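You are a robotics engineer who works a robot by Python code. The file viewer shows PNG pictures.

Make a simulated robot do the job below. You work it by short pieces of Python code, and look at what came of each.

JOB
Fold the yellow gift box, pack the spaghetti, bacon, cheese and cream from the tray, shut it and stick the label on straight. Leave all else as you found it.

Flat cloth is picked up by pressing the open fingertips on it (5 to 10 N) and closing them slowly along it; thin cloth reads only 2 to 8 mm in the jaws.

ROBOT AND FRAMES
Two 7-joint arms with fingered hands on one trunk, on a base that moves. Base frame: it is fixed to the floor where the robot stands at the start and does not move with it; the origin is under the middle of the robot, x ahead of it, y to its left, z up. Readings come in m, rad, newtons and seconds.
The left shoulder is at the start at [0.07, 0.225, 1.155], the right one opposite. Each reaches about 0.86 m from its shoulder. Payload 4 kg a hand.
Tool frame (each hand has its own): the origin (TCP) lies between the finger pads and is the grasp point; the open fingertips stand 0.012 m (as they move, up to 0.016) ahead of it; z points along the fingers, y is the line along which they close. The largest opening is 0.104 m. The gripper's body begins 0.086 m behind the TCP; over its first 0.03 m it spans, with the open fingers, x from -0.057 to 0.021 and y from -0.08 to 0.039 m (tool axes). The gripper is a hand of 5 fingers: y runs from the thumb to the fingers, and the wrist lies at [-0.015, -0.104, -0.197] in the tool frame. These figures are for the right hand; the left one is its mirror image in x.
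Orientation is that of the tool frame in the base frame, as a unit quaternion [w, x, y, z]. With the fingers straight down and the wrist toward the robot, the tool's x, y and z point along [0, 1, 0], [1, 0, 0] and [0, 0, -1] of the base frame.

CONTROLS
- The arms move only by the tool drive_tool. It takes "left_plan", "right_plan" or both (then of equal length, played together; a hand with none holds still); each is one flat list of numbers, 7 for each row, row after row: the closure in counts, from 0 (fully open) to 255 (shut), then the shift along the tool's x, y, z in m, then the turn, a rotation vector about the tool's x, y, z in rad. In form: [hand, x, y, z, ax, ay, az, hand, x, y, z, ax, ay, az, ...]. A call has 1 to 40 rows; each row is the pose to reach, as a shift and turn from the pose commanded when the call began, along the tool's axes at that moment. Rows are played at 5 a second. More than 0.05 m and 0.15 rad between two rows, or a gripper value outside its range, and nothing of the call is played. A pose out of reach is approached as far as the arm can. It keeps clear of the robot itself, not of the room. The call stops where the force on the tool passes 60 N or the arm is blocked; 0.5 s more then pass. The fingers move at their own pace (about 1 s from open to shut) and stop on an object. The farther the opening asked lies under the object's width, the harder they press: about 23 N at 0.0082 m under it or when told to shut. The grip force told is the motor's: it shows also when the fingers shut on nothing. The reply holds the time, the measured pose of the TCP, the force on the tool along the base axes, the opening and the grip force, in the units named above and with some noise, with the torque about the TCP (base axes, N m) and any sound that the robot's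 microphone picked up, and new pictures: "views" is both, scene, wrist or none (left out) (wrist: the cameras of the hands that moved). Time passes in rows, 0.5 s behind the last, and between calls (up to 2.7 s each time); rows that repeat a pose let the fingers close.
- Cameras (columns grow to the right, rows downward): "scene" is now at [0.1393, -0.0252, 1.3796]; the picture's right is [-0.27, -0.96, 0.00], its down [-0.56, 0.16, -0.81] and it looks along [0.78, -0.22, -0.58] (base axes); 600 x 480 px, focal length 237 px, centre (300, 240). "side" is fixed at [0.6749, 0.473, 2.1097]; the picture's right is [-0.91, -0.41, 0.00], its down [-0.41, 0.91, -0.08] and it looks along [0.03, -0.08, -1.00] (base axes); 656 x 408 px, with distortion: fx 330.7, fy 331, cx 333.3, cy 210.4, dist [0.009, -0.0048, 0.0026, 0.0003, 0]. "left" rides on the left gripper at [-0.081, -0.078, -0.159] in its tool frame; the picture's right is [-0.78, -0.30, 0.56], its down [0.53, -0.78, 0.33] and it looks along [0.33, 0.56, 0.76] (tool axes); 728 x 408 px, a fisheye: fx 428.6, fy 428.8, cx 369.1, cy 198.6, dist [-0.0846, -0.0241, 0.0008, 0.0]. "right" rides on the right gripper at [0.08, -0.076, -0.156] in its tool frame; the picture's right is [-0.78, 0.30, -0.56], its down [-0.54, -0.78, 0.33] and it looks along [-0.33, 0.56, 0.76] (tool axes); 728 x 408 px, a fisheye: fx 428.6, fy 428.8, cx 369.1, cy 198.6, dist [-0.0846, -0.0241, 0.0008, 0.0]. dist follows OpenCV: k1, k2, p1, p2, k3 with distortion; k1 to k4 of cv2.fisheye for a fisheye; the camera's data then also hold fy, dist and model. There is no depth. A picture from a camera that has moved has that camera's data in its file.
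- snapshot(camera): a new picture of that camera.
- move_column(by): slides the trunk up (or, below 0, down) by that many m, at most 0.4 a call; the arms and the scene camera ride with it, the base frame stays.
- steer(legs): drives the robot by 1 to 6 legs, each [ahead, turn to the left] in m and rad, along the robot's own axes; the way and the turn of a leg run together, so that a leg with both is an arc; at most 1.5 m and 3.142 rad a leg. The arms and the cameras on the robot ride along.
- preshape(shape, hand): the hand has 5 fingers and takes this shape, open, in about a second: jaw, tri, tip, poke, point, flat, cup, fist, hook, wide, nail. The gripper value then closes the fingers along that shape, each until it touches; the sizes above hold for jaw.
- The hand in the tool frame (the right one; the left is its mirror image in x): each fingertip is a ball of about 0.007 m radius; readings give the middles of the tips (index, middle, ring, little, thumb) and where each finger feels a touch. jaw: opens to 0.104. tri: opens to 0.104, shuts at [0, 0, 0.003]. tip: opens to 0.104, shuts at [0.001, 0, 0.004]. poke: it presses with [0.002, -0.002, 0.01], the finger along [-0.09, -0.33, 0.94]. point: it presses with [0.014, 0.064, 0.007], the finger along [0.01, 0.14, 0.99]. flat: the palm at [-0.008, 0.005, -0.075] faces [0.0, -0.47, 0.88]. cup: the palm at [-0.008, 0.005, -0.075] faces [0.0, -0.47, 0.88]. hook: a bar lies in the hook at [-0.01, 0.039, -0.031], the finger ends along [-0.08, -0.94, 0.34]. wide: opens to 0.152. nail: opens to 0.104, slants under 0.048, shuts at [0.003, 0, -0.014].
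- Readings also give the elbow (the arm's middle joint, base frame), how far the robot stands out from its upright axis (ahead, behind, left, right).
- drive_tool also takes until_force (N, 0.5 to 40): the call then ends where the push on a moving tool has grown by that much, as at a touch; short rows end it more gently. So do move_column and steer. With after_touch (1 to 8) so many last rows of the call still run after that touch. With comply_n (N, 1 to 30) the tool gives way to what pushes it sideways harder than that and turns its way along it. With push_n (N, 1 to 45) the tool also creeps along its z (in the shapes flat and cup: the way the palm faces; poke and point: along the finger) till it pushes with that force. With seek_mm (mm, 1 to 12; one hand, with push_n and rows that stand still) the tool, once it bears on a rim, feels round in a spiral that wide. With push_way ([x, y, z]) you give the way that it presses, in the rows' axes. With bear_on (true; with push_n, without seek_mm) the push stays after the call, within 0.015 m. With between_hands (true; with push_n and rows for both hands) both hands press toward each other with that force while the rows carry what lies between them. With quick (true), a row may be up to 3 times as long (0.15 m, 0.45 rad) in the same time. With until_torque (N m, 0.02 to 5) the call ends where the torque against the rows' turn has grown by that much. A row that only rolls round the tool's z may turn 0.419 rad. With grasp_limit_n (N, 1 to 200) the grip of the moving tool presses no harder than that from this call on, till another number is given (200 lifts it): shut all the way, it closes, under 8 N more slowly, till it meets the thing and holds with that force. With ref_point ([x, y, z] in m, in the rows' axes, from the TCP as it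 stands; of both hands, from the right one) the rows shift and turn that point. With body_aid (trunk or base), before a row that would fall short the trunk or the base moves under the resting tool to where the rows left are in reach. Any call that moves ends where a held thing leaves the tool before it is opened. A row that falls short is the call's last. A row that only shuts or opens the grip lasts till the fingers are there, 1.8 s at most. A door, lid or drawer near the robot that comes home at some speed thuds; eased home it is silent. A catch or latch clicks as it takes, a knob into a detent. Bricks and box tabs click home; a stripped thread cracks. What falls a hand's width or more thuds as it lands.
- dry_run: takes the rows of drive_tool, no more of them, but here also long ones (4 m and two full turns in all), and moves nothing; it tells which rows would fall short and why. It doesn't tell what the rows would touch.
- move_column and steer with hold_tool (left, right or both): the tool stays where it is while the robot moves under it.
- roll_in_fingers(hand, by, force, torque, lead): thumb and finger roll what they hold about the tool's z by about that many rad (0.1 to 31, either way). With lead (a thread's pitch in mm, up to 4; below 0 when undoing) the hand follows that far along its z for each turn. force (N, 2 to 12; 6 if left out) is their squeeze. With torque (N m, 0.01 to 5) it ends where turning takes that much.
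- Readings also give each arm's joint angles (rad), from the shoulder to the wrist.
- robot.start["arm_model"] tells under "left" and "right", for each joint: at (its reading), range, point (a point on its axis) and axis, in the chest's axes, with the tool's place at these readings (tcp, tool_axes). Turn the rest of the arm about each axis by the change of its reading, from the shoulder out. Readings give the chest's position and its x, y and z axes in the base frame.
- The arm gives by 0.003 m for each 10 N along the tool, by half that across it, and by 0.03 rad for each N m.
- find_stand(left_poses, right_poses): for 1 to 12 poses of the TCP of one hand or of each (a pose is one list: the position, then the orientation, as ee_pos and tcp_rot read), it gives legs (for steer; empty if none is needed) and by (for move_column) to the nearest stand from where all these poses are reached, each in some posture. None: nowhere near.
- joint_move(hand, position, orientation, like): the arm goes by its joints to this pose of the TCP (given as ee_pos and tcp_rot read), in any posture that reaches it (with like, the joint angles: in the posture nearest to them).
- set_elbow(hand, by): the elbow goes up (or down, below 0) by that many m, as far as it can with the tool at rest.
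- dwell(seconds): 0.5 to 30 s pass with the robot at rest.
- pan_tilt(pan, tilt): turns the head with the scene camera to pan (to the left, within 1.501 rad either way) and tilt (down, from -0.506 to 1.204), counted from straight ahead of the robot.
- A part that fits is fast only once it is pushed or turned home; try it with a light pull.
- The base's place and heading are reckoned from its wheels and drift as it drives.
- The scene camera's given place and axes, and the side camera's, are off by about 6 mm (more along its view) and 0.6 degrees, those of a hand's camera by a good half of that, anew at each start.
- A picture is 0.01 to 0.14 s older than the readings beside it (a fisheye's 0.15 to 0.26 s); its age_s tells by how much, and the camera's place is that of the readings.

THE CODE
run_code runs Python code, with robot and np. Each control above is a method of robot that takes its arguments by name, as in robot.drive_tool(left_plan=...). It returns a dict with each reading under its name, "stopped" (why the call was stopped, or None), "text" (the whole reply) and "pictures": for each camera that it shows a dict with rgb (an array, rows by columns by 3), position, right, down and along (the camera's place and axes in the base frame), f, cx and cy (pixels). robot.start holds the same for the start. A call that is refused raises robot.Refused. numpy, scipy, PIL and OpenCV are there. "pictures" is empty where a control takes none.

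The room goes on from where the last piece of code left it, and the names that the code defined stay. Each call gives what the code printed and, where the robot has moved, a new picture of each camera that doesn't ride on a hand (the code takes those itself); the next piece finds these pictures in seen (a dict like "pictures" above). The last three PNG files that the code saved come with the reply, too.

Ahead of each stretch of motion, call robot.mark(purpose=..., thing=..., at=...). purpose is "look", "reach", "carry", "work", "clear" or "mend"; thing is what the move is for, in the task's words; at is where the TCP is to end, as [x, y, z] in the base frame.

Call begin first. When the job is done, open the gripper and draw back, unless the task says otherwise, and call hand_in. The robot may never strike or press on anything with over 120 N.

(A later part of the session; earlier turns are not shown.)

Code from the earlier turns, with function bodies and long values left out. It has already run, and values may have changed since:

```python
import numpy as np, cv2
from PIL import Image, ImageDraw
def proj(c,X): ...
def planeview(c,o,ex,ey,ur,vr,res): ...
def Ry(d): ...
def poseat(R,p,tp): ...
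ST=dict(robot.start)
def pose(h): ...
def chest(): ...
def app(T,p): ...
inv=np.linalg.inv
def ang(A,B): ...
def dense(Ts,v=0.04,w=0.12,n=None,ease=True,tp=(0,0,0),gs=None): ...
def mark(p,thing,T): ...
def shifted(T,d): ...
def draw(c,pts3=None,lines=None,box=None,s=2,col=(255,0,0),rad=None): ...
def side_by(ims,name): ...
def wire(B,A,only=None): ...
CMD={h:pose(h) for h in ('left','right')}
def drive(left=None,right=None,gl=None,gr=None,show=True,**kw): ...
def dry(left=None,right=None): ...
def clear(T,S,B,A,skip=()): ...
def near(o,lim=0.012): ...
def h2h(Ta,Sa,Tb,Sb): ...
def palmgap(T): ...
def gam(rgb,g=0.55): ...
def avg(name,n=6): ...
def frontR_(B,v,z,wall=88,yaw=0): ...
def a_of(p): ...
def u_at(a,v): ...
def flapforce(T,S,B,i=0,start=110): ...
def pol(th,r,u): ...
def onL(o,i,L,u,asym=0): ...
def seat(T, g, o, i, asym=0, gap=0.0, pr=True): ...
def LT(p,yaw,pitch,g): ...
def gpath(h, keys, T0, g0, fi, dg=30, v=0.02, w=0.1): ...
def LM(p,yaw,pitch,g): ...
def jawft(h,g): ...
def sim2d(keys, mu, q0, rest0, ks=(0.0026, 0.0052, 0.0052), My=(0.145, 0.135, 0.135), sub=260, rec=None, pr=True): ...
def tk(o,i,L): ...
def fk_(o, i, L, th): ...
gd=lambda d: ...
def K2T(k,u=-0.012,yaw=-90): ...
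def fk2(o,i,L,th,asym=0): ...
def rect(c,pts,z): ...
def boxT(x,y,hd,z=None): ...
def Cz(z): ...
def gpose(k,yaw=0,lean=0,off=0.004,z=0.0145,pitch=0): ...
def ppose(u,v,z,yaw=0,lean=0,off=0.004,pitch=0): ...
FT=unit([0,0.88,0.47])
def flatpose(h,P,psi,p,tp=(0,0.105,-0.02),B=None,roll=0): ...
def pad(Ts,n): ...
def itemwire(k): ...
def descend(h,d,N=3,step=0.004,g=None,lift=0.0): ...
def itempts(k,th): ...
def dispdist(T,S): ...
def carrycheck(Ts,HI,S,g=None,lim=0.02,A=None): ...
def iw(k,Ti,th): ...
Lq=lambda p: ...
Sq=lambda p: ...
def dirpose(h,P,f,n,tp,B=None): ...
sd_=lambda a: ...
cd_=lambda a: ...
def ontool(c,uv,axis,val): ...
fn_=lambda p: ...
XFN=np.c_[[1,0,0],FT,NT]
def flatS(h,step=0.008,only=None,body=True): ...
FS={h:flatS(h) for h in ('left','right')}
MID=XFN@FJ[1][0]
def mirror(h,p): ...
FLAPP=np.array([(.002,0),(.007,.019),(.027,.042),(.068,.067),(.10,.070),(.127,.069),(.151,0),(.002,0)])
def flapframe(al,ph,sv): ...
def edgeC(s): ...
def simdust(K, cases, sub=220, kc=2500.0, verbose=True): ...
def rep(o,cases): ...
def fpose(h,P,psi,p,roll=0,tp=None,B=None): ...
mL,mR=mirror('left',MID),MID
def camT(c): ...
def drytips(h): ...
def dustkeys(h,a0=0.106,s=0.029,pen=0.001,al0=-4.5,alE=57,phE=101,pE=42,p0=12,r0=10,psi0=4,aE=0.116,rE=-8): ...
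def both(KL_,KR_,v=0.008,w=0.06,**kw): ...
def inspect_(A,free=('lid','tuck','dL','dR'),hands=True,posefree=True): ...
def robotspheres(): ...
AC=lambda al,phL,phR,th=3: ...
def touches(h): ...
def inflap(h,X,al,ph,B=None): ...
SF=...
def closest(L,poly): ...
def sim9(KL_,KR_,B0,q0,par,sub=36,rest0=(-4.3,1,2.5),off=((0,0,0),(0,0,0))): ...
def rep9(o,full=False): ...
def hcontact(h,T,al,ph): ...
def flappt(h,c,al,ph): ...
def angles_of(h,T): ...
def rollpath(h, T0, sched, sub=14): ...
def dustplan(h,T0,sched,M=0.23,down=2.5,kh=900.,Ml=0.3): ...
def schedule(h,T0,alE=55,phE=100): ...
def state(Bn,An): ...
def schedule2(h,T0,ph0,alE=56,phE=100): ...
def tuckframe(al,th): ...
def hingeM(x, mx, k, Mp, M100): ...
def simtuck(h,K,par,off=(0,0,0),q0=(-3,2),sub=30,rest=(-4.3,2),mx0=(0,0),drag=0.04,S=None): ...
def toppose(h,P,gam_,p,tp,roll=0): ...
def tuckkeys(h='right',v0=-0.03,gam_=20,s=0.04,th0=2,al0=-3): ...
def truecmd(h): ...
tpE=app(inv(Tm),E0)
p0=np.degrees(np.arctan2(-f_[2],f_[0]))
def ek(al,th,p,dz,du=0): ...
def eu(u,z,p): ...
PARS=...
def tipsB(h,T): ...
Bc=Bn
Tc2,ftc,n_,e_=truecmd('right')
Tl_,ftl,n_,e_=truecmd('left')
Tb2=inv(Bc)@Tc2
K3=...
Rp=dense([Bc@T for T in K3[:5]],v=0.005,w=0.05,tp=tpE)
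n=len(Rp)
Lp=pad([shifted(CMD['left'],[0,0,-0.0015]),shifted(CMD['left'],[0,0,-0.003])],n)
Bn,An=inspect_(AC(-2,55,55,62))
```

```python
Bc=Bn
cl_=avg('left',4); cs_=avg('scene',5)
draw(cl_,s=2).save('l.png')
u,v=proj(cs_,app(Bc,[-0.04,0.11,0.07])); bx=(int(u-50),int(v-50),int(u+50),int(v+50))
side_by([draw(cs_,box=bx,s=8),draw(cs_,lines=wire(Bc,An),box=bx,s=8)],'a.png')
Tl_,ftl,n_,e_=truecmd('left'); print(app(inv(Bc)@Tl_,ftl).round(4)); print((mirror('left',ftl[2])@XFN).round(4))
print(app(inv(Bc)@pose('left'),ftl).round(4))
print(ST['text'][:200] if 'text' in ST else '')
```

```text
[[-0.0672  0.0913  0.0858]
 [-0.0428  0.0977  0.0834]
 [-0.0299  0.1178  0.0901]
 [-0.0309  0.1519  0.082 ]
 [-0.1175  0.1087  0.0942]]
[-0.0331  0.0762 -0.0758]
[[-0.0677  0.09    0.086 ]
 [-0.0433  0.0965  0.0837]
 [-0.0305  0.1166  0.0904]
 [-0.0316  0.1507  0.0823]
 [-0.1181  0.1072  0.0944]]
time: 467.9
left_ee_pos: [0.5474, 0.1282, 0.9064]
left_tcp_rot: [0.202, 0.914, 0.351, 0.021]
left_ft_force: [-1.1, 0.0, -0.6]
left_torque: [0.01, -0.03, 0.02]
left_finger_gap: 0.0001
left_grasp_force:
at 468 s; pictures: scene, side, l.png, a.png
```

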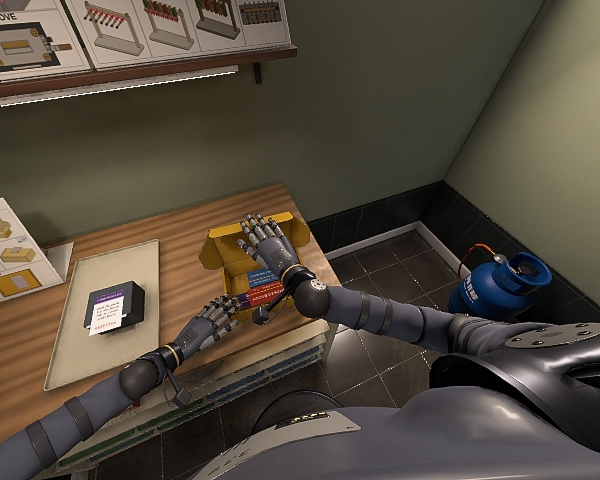

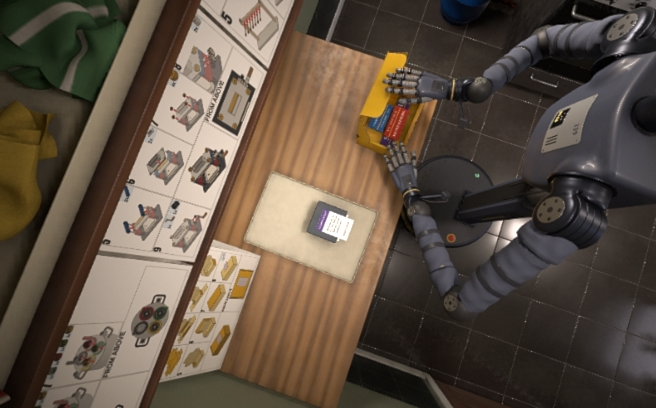

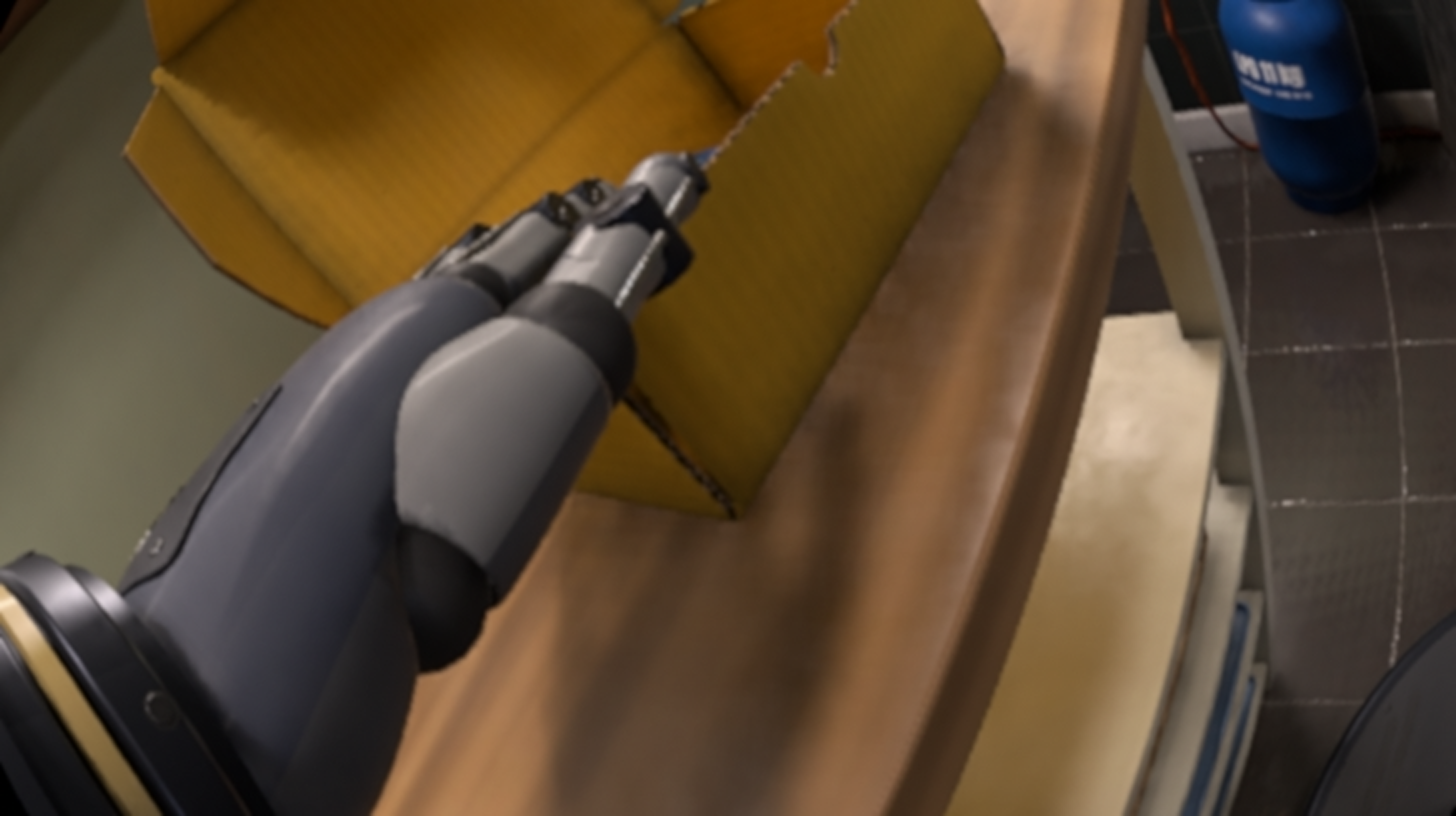

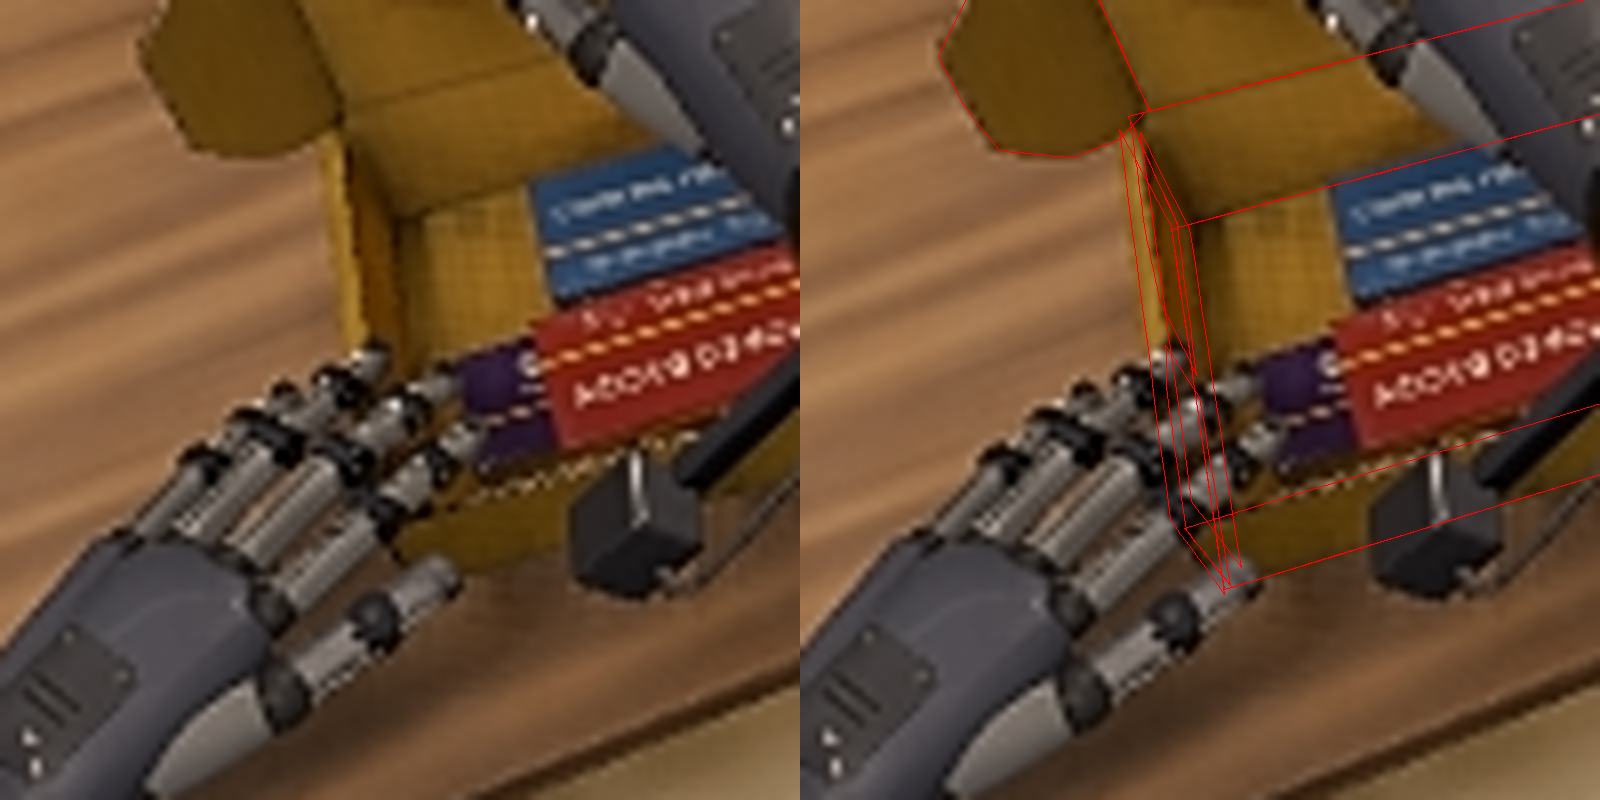

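```python
cs_=avg('scene',6); cd2=avg('side',6)
ims=[]
for c in (cs_,cd2):
    im=planeview(c,app(Bc,[0,0,0.020]),-Bc[:3,1],-Bc[:3,0],(-0.14,0.14),(-0.1,0.1),0.00035)
    im=gam(im) if False else im
    im=np.clip((im/255.)**0.7*255,0,255).astype(np.uint8).copy()
    for v in (-0.116,-0.1,-0.09,0.09,0.1,0.116):
        x=int((-v+0.14)/0.00035); cv2.line(im,(x,0),(x,im.shape[0]),(0,255,0) if abs(v)>0.11 else (255,255,255),1)
    for u in (-0.0795,0,0.0795):
        y=int((-u+0.1)/0.00035); cv2.line(im,(0,y),(im.shape[1],y),(0,255,0),1)
    ims.append(Image.fromarray(im))
side_by(ims,'a.png')
```

```text
at 468 s; pictures: a.png
```

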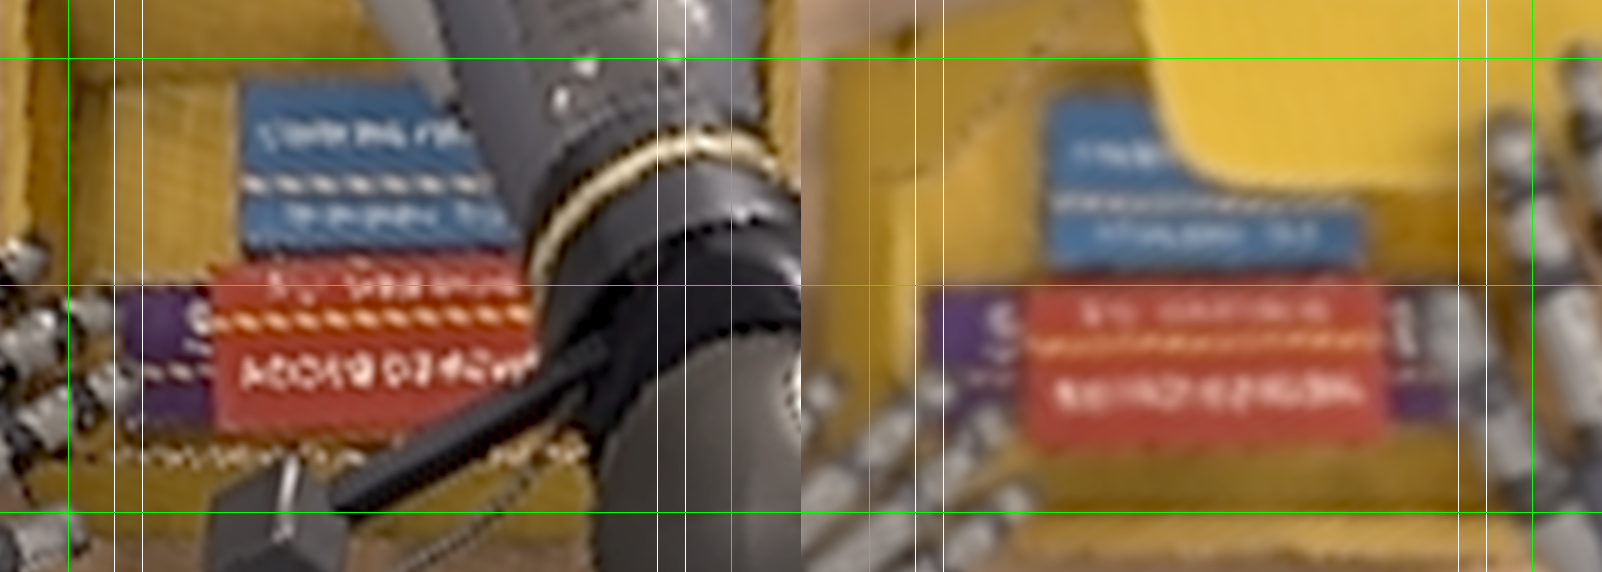

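```python
def flapgap(h,T,al,ph):
    O,ea,ed,eo=flapframe(al,ph,1 if h=='left' else -1); R=np.array([ea,ed,eo]); S=SF[h]
    X=app(T,S[...,:3].reshape(-1,3)).reshape(5,-1,3); L=(X-O)@R.T; cl=closest(L,FLAPP); g=np.linalg.norm(cl-L,axis=-1)-S[...,3]
    g=np.where((L[...,2]<0)&(np.linalg.norm(cl[...,:2]-L[...,:2],axis=-1)<1e-6),-np.linalg.norm(cl-L,axis=-1)-S[...,3],g)
    i,j=np.unravel_index(g.argmin(),g.shape); return g[i,j],i,cl[i,j]
IDX=SF['right'][0,0,:3].copy(); print(IDX,SF['right'][:,0,3])
def onflap(h,al,ph,a,d,psi,p,gap=0.0,tp=None,roll=0):
    O,ea,ed,eo=flapframe(al,ph,1 if h=='left' else -1); off=0.03
    for _ in range(25):
        T=toppose(h,O+ea*a+ed*d+eo*off,psi,p,IDX if tp is None else tp,roll); g,i,c=flapgap(h,T,al,ph); off-=0.8*(g-gap)
    return T,i,c
al=-2
KF=[]
for ph,psi,d,gp in [(53,54,0.052,0.012),(53,54,0.052,0.0),(70,53,0.053,-0.0005),(88,51,0.055,-0.001),(105,48,0.057,-0.001),(122,45,0.058,-0.0015),(138,42,0.059,-0.002)]:
    T,i,c=onflap('left',al,ph,0.095,d,psi,6,gp); KF.append(T)
    print(ph,'finger',i,c.round(3),'idx',app(T,mirror('left',IDX)).round(3),near(clear(Bc@T,FS['left'],Bc,AC(al,ph,56,64),skip=('dL',)),0.03),'h2h %.3f'%h2h(Bc@T,FS['left'],CMD['right'],FS['right']))
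TL0=inv(Bc)@Tl_
K0=[TL0,toppose('left',[-0.043,0.108,0.108],50,8,MID),toppose('left',[-0.005,0.172,0.158],53,7,IDX),toppose('left',[0.040,0.183,0.176],54,6,IDX)]
Lp=dense([Bc@T for T in K0+KF[:1]],v=0.022,w=0.1,tp=mirror('left',IDX))
for T in Lp: print(app(inv(Bc)@T,mirror('left',IDX)).round(3),near(clear(T,FS['left'],Bc,AC(al,53,56,64)),0.025),'disp %.3f'%dispdist(T,FS['left']))
CMD['left']=Tl_.copy()
r=dry(left=[Bc@T for T in K0[1:]+KF])
```

```text
[ 0.012   0.0966 -0.0255] [0.007  0.007  0.007  0.007  0.0085]
53 finger 0 [0.095 0.052 0.002] idx [0.062 0.162 0.177]  h2h 0.152
53 finger 0 [0.095 0.052 0.002] idx [0.054 0.152 0.177]  h2h 0.142
70 finger 0 [0.095 0.053 0.002] idx [0.044 0.14  0.178] lid:29(10) h2h 0.130
88 finger 0 [0.095 0.055 0.002] idx [0.036 0.123 0.178] lid:25(10) h2h 0.116
105 finger 0 [0.095 0.057 0.002] idx [0.034 0.106 0.178] lid:22(21) h2h 0.103
122 finger 1 [0.093 0.034 0.002] idx [0.035 0.094 0.178] lid:16(21) h2h 0.096
138 finger 1 [0.093 0.037 0.002] idx [0.038 0.082 0.178] lid:12(21) h2h 0.087
[-0.067  0.095  0.097] iL:3(21) oL:4(21) eFL:5(21) F:18(0) disp 0.171
[-0.066  0.103  0.112] oL:18(21) iL:20(21) eFL:20(21) disp 0.171
[-0.062  0.116  0.124]  disp 0.163
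[-0.052  0.131  0.133]  disp 0.149
[-0.038  0.147  0.142]  disp 0.134
[-0.022  0.161  0.15 ]  disp 0.120
[-0.006  0.171  0.157] dL:20(10) disp 0.111
[0.011 0.178 0.166] dL:18(10) disp 0.107
[0.03  0.182 0.174] dL:18(0) disp 0.105
[0.047 0.18  0.176] dL:18(0) disp 0.105
[0.057 0.168 0.177] dL:14(0) disp 0.109
[0.062 0.162 0.177] dL:12(0) disp 0.111
dry: every row is in reach
left fingertips at the last pose, as now bent (base frame): [[0.701, 0.057, 1.057], [0.724, 0.067, 1.055], [0.734, 0.089, 1.063], [0.728, 0.123, 1.055], [0.649, 0.067, 1.064]]
at 468 s; pictures: scene, side
```

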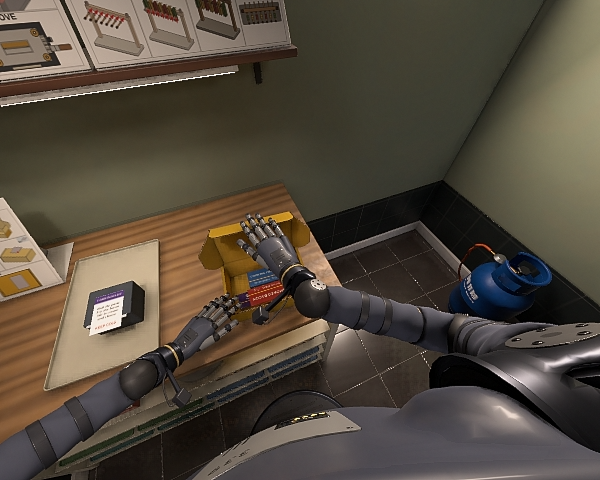

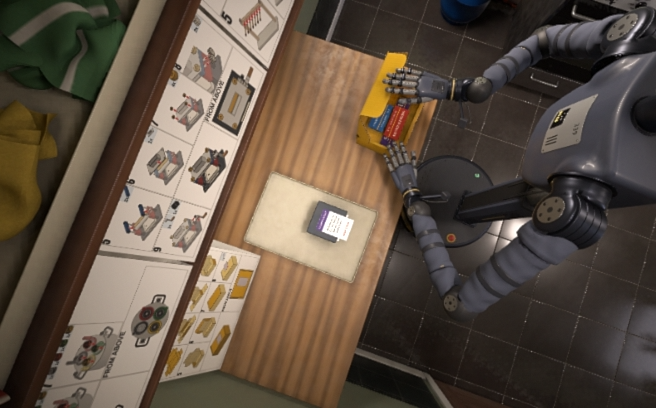

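```python
iL_=mirror('left',IDX)
La=dense([CMD['left']]+[Bc@T for T in K0[1:]+KF[:1]],v=0.022,w=0.1,tp=iL_)
Lb=dense([Bc@T for T in KF],v=0.008,w=0.06,tp=iL_)
print(len(La),len(Lb))
mark('work','left dust flap of the gift box',Bc@KF[-1])
r=drive(left=La+Lb+[Lb[-1]]*2)
for i,t in touches('left'): print(i,inflap('left',app(pose('left'),t),-2,138).round(4))
print(ST['right_ft_force'])
Bn,An=inspect_(AC(-2,136,57,64))
```

```text
12 15
t 474.2 stopped: None
  left [0.6481 0.1165 0.9973] F [-1.2, 1.8, 1.0] M [-0.13, -0.1, 0.05] gap 0.0001 gf 0.0 q [ 0.73  0.97 -1.43  1.91 -0.   -0.28  1.11]
  > left_mean force: [-0.95, 1.97, 0.45]
  > left_touch: [-, [0.0053, 0.1128, -0.0184], -, -, -]
  > right_mean force: [-0.77, -0.74, 3.33]
  > right_touch: [[0.0117, 0.0794, -0.0298], -, -, [-0.0533, 0.0618, -0.0406], -]
  > left joints allow a turn about the tool's z of: [5.061, -2.443]
  > stops so far: 1
  err left [0.0007 0.0017 0.0018] 0.009
1 [0.0971 0.0404 0.0009]
[-0.7, -1.1, 3.8]
fit [ 0.666  -0.0248 -0.5884] {'lid': (3.5, 0.1), 'tuck': (61.7, 0.3), 'dL': (130.5, 13.4), 'dR': (55.5, 0.8)} n [116, 192, 202, 86] med 0.74
alpha -1.2
at 474 s; pictures: scene, side, a.png
```

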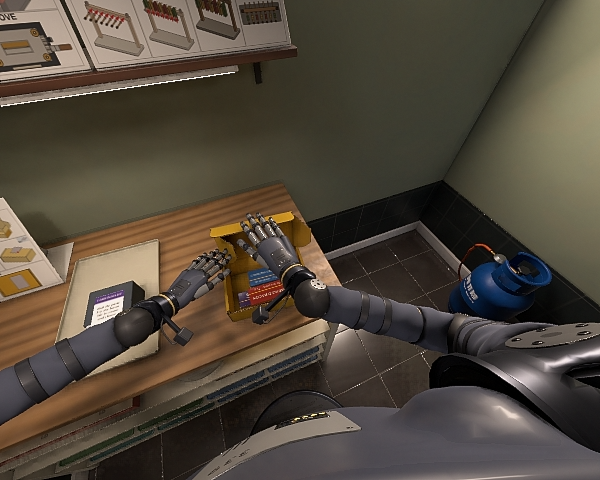

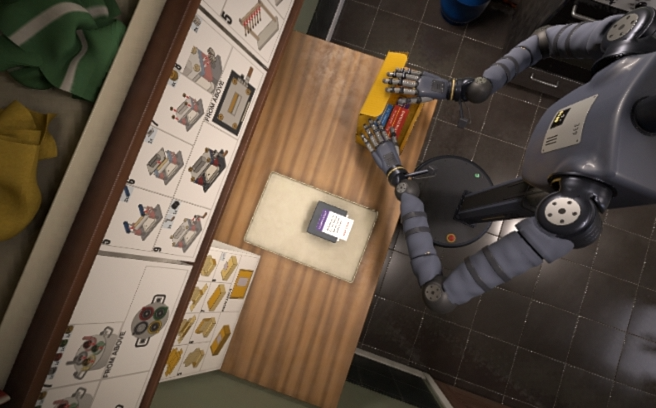

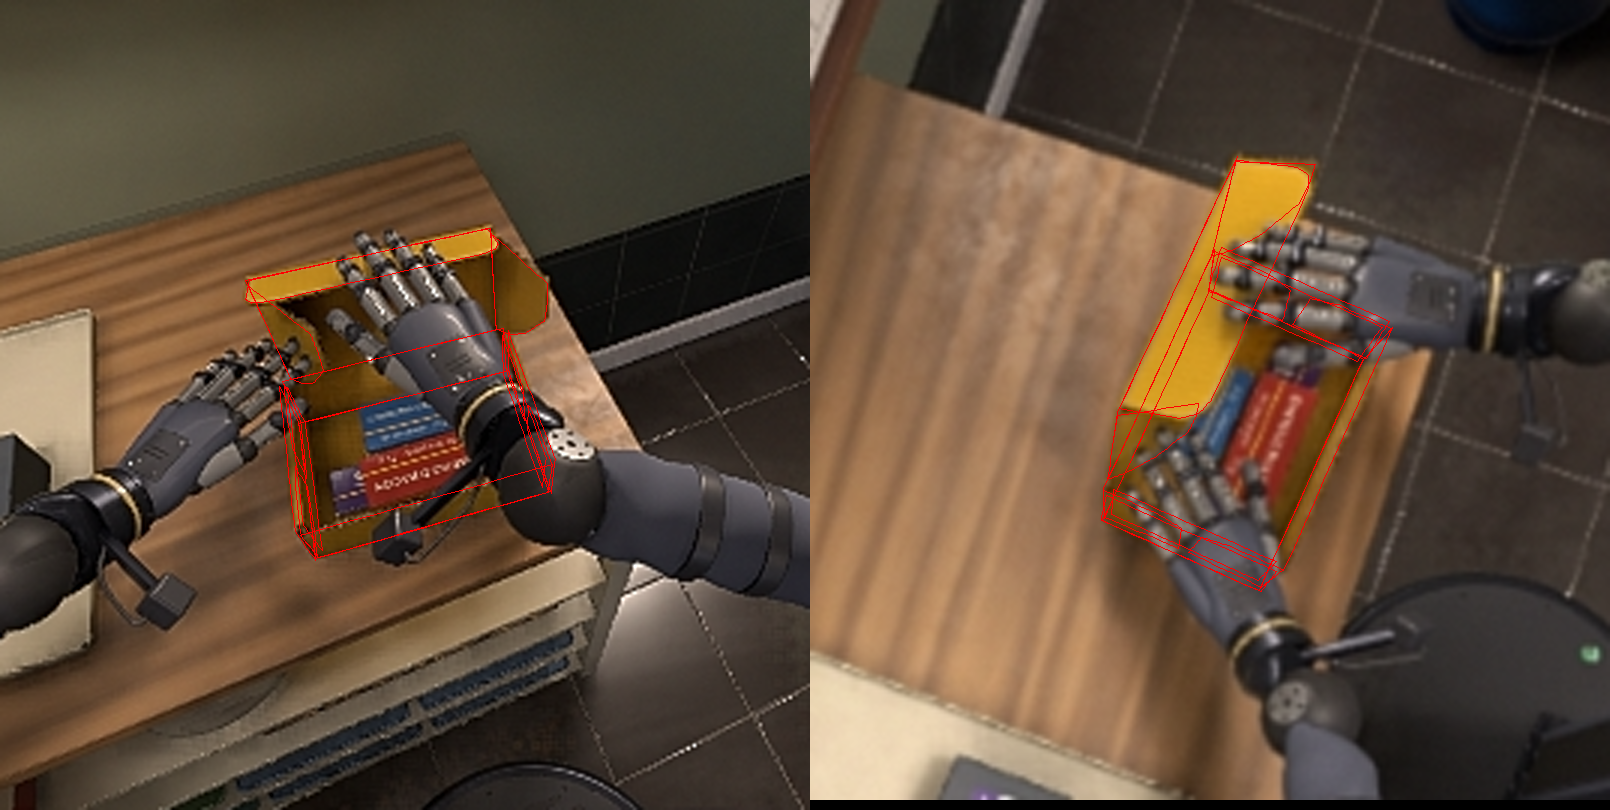

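```python
Bc=Bn
Tl_,ftl,n_,e_=truecmd('left'); print('cmd diff',Tl_[:3,3]-CMD['left'][:3,3]); print((mirror('left',ftl[0])@XFN).round(4),(mirror('left',ftl[1])@XFN).round(4),(mirror('left',ftl[2])@XFN).round(4))
Xm=app(pose('left'),ftl[1])
for ph in range(120,142,3): print(ph,inflap('left',Xm,-1.2,ph).round(4))
cl_=avg('left',4); cs_=avg('scene',5)
u,v=proj(cs_,app(Bc,[0.05,0.09,0.17])); bx=(int(u-40),int(v-40),int(u+40),int(v+40))
ul,vl=proj(cl_,app(Bc,[0.05,0.09,0.17])); bl=(max(0,int(ul-150)),max(0,int(vl-130)),int(ul+150),int(vl+170))
side_by([draw(cs_,box=bx,s=9),draw(cl_,lines=wire(Bc,AC(-1.2,130,56,62),only=('dL',)),box=bl,s=2.4)],'a.png')
```

```text
cmd diff [ 0.     -0.0001 -0.0001]
[ 0.0109  0.073  -0.0628] [-0.0102  0.0846 -0.0666] [-0.0332  0.0742 -0.0669]
120 [ 0.0947  0.0381 -0.0018]
123 [0.0947 0.0382 0.0002]
126 [0.0947 0.0381 0.0022]
129 [0.0947 0.0379 0.0042]
132 [0.0947 0.0377 0.0062]
135 [0.0947 0.0373 0.0082]
138 [0.0947 0.0368 0.0101]
141 [0.0947 0.0362 0.012 ]
at 474 s; pictures: scene, side, a.png
```

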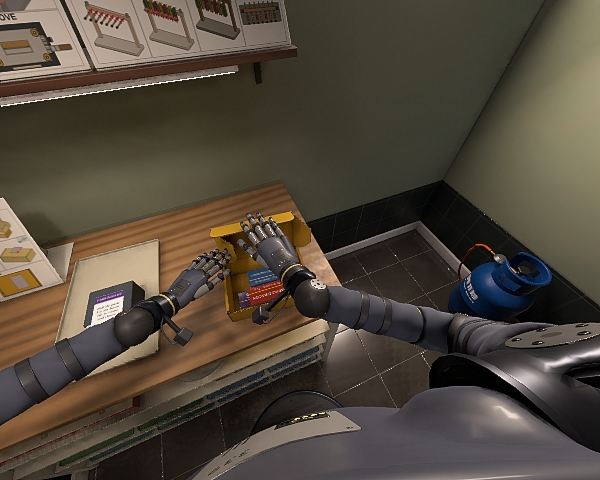

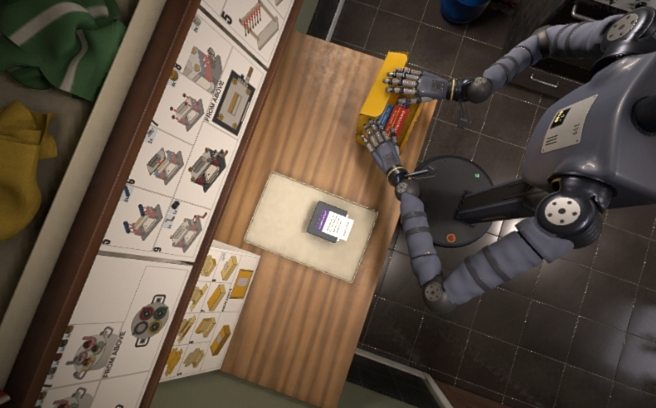

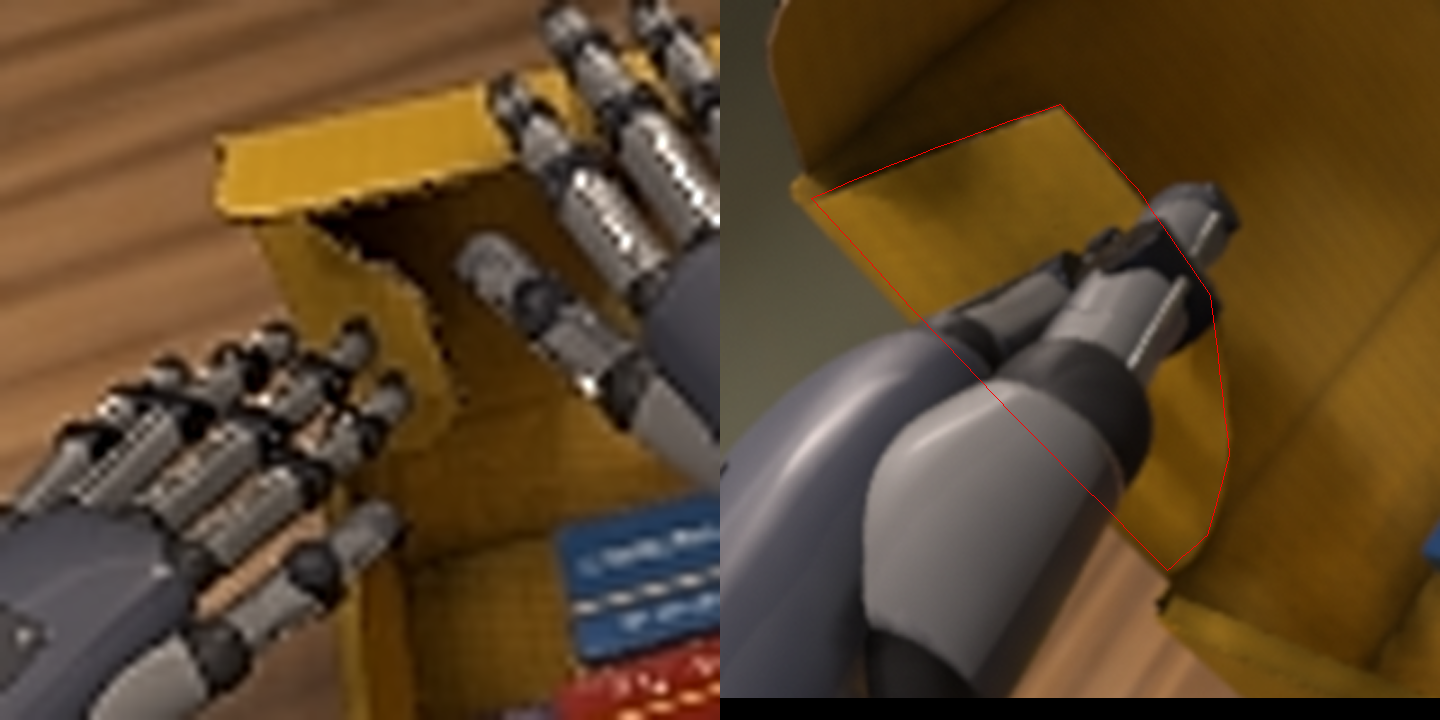

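```python
T1,i,c=onflap('left',-1.2,149,0.091,0.060,39,6,-0.002); print(i,c.round(3),near(clear(Bc@T1,FS['left'],Bc,AC(-1.2,147,56,62),skip=('dL',)),0.03), (Bc@T1)[:3,3]-CMD['left'][:3,3])
Lb=dense([CMD['left'],Bc@T1],v=0.004,w=0.04,tp=iL_)
r=drive(left=Lb+[Lb[-1]],until_force=5)
Bn,An=inspect_(AC(-1.2,145,56,62))
Xm=app(pose('left'),ftl[1])
for ph in range(136,154,4): print(ph,inflap('left',Xm,An['lid']+An['B']-90,ph,Bn).round(4))
cl_=avg('left',4); al=An['lid']+An['B']-90
draw(cl_,lines=sum([wire(Bn,AC(al,p_,56,62),only=('dL',)) for p_ in (135,145,155)],[]),s=2).save('l.png')
```

```text
1 [0.089 0.04  0.002] lid:10(21) [ 0.0048 -0.0109 -0.0045]
t 476.4 stopped: None
  left [0.6533 0.1058 0.9905] F [-1.1, 1.1, 1.5] M [-0.1, -0.09, 0.06] gap 0.0001 gf 0.2 q [ 0.7   0.92 -1.4   1.9  -0.03 -0.35  1.12]
  > left_touch: [-, [0.0093, 0.1133, -0.0176], -, -, -]
  > right_touch: [[0.0109, 0.0847, -0.0309], -, -, [-0.0537, 0.0638, -0.0432], -]
  > left joints allow a turn about the tool's z of: [5.061, -2.269]
  > stops so far: 1
  err left [ 0.0011  0.002  -0.0005] 0.006
fit [ 0.6712 -0.0254 -2.4902] {'lid': (5.4, 0.1), 'tuck': (55.4, 0.4), 'dL': (145.0, 12.0), 'dR': (53.3, 0.7)} n [102, 205, 200, 92] med 0.71
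alpha 0.7
136 [0.0885 0.0398 0.0034]
140 [0.0885 0.0394 0.0061]
144 [0.0885 0.0389 0.0089]
148 [0.0885 0.0382 0.0116]
152 [0.0885 0.0373 0.0142]
at 477 s; pictures: scene, side, a.png, l.png
```

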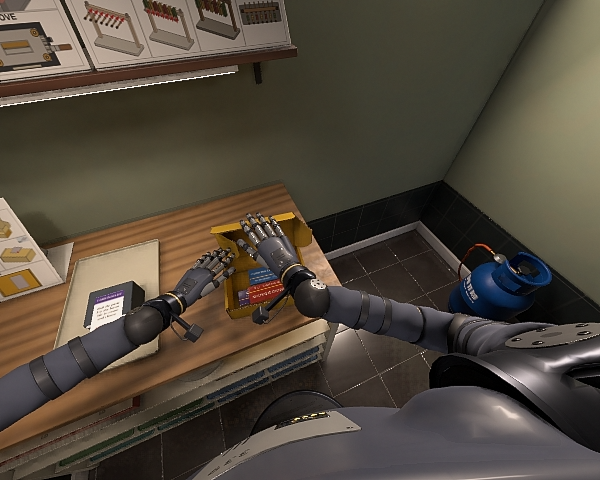

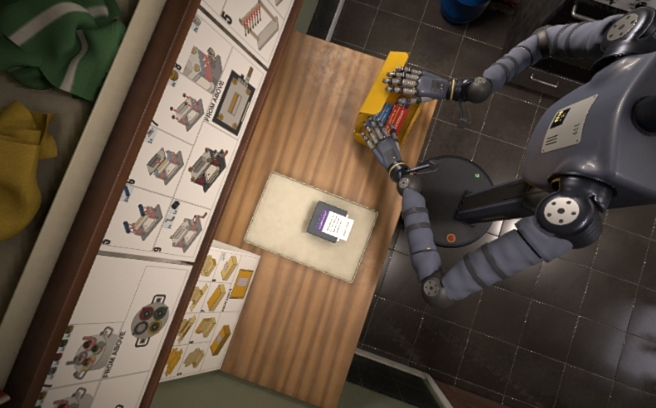

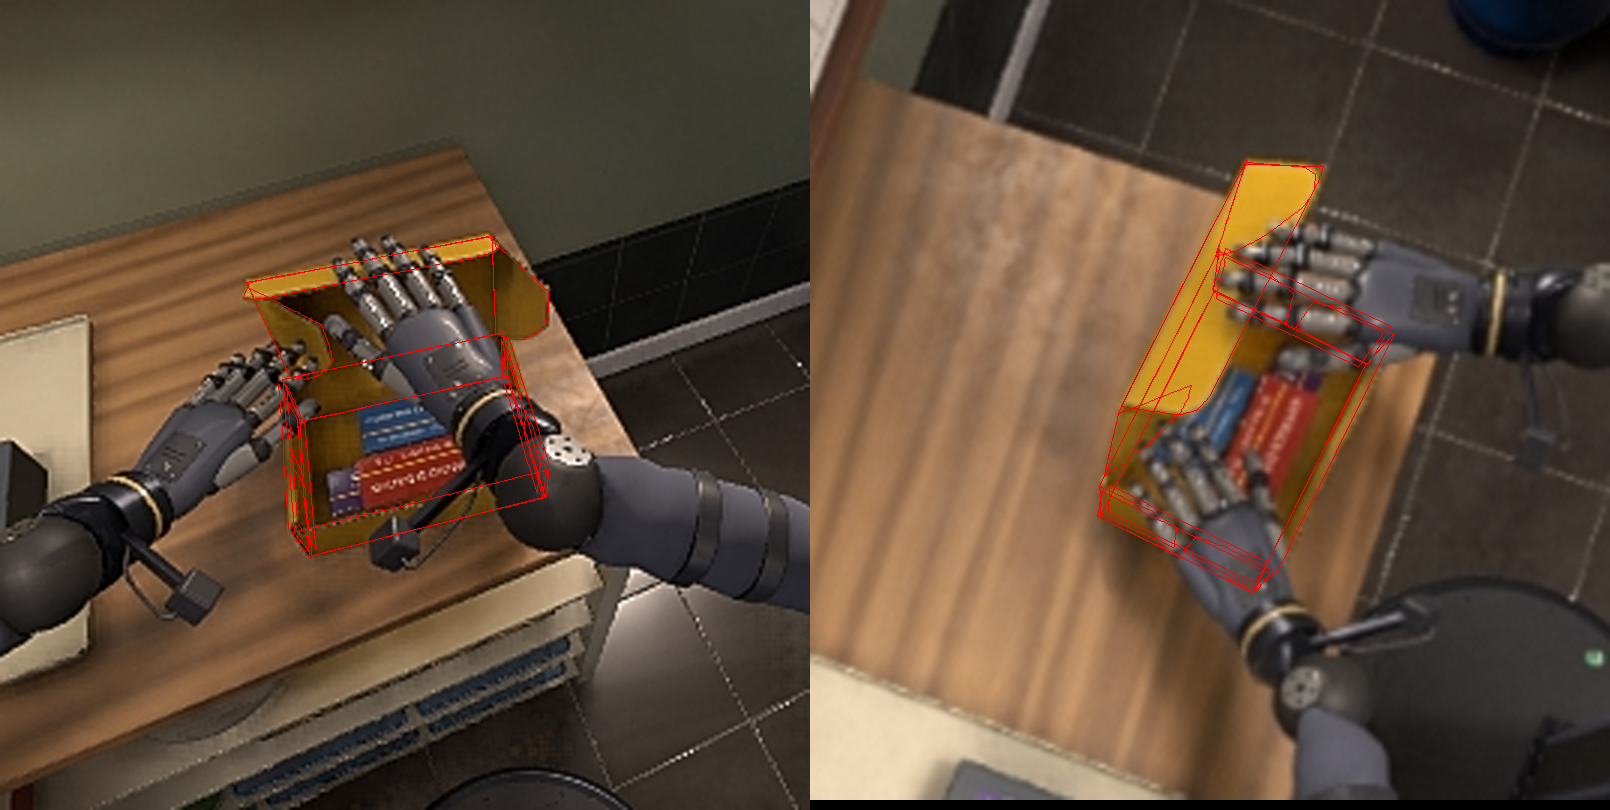

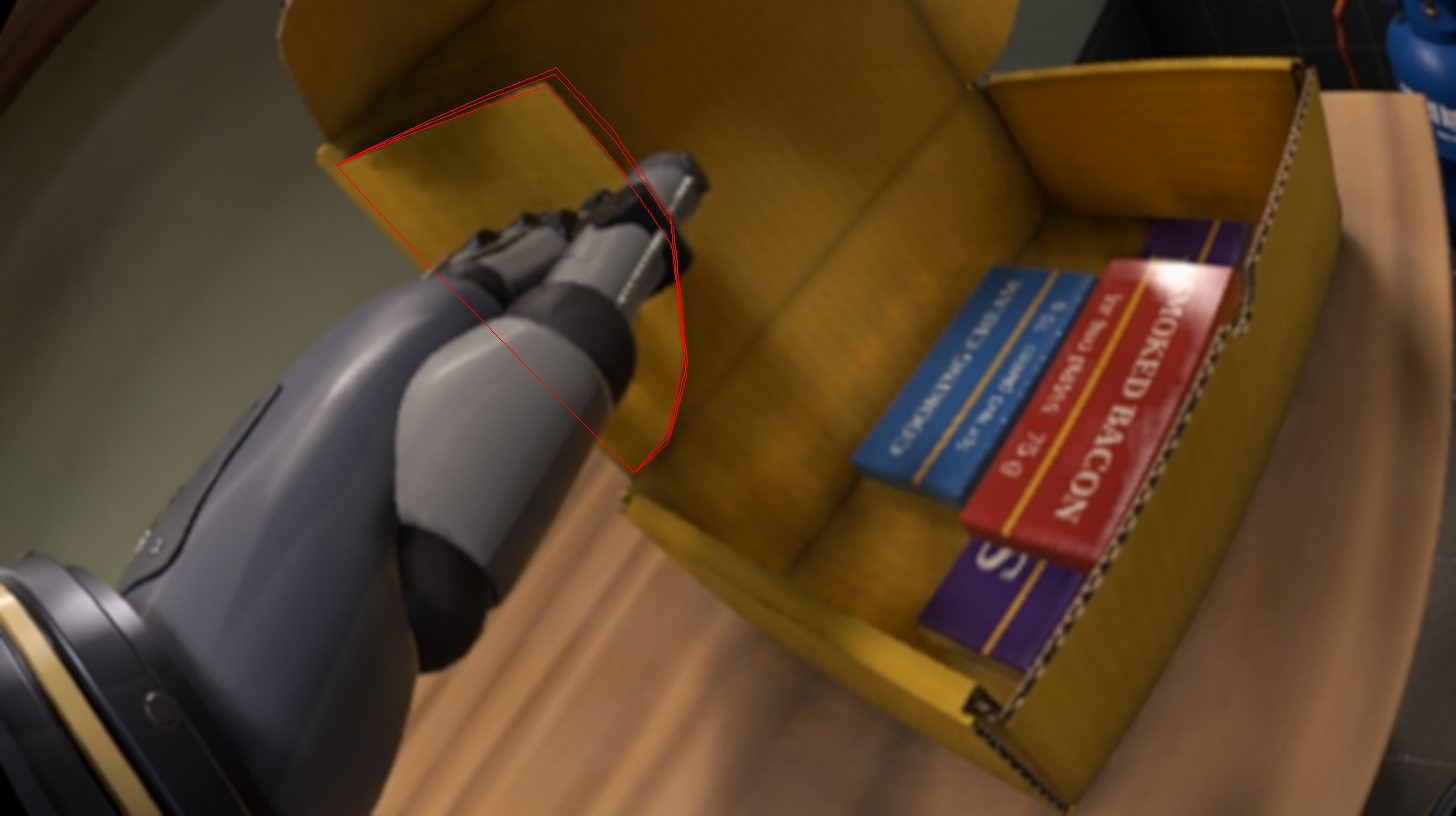

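```python
Bc=Bn
Tc3,ftc,n_,e_=truecmd('right'); print('right true vs CMD',Tc3[:3,3]-CMD['right'][:3,3],ang(Tc3,CMD['right']),'vs meas',Tc3[:3,3]-pose('right')[:3,3],ST['right_ft_force'])
CMD['right']=Tc3.copy()
Tm=inv(Bc)@pose('right'); Tb=inv(Bc)@Tc3
O,es,ev_,eo=tuckframe(An['lid']+An['B']-90,An['tuck']); vE=app(Tm,tpE)[1]; E0=O+es*0.072+[0,vE,0]
print('edge now',E0,'old ref point now',app(Tm,tpE)); 
tpE2=app(inv(Tm),E0); print(tpE2@XFN, tpE@XFN)
for i,t in touches('right'): print(i,app(Tm,t).round(4), t@XFN)
f_=Tb[:3,:3]@FT; p0=np.degrees(np.arctan2(-f_[2],f_[0])); print('pitch',p0,'yaw',np.degrees(np.arcsin(f_[1])))
```

```text
right true vs CMD [-0.0001 -0.0001 -0.0002] 0.0023078774099275653 vs meas [-0.0002 -0.0004 -0.0014] [-0.3, 0.0, 3.7]
edge now [ 0.0258 -0.0118  0.2791] old ref point now [ 0.0271 -0.0118  0.2725]
[-0.0187  0.0463 -0.0689] [-0.0188  0.0462 -0.0622]
0 [0.0295 0.0207 0.2787] [ 0.0109  0.0602 -0.0672]
3 [ 0.0277 -0.0483  0.278 ] [-0.0537  0.0359 -0.0682]
pitch -10.646754556103616 yaw 19.145414810259783
at 477 s; pictures: scene, side
```

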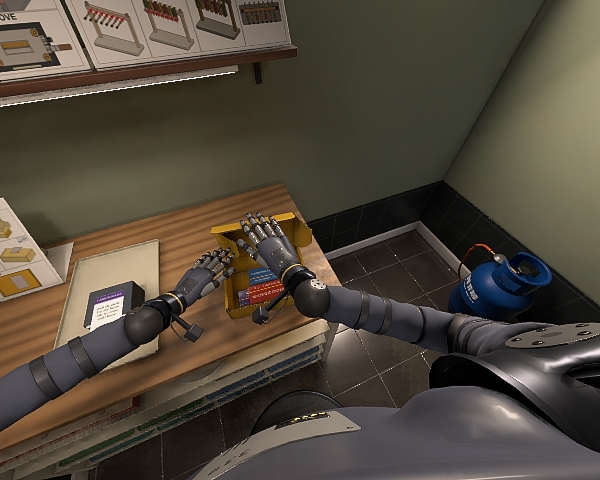

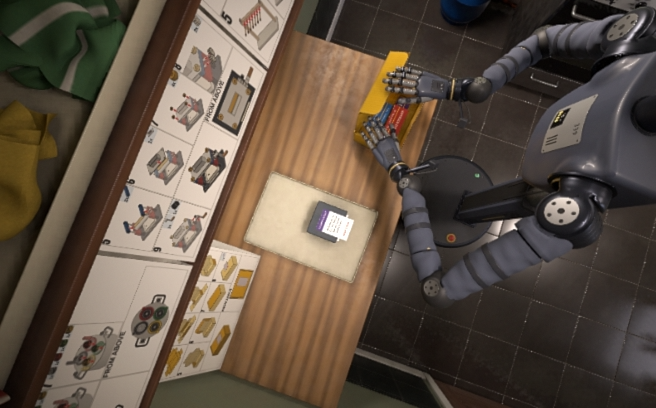

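```python
def ek2(al,th,p,dz,du=0):
    O,es,ev_,eo=tuckframe(al,th); return poseat(Ry(p-p0)@Tb[:3,:3],O+es*0.072+[du,vE,dz],tpE2)
K4=[Tb,ek2(2,70,-13,-0.003,0.002),ek2(2,88,-17,-0.002,0.004),ek2(2.5,100,-22,-0.002,0.004),ek2(2.5,109,-26,-0.001,0.005)]
KB=[onflap('left',1.5,ph,0.092,d,psi,6,gp)[0] for ph,psi,d,gp in [(122,42,0.058,0.0),(103,44,0.057,0.001),(84,45,0.056,0.004)]]
Lp=dense([CMD['left']]+[Bc@T for T in KB],v=0.007,w=0.06,tp=iL_); Rp=dense([Bc@T for T in K4[:3]],v=0.007,w=0.06,tp=tpE2); n=max(len(Lp),len(Rp))
Lp=dense([CMD['left']]+[Bc@T for T in KB],n=n,tp=iL_); Rp=dense([Bc@T for T in K4[:3]],n=n,tp=tpE2)
print(n,'h2h',min(h2h(a,FS['left'],b,FS['right']) for a,b in zip(Lp,Rp)),'final',h2h(Lp[-1],FS['left'],Bc@K4[-1],FS['right']))
print(near(clear(Bc@K4[-1],FS['right'],Bc,AC(2.5,100,56,109)),0.03))
mark('work','tuck flap of the gift box',Bc@K4[-1])
r=drive(left=Lp,right=Rp)
Bn,An=inspect_(AC(2,94,55,88))
```

```text
12 h2h 0.08349731864243387 final 0.09179419476956105
tuck:-8(32) lid:24(10)
t 479.4 stopped: None
  left [0.6598 0.1674 0.9888] F [0.5, 0.9, 0.5] M [-0.05, 0.0, 0.03] gap 0.0001 gf 0.1 q [ 0.89  1.05 -1.6   1.77  0.09  0.01  1.06]
  right [ 0.6562 -0.0319  1.0396] F [-0.9, -0.9, 4.4] M [0.01, -0.24, -0.02] gap 0.0 gf 0.1 q [ 0.15  0.48 -0.97  1.98 -0.89 -0.79  1.24]
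  > right_touch: [[0.0119, 0.0923, -0.0206], -, -, [-0.055, 0.0734, -0.0331], -]
  > left joints allow a turn about the tool's z of: [4.712, -2.967]
  > right joints allow a turn about the tool's z of: [1.222, -2.094]
  > stops so far: 1
  err left [-0.0003 -0.0004 -0.0001] 0.001
  err right [-0.0005  0.0008  0.0024] 0.003
fit [ 0.6714 -0.0255 -2.4541] {'lid': (5.5, 0.1), 'tuck': (92.4, 0.7), 'dL': (83.4, 0.4), 'dR': (54.9, 0.8)} n [146, 185, 205, 82] med 0.45
alpha 0.8
at 479 s; pictures: scene, side, a.png
```

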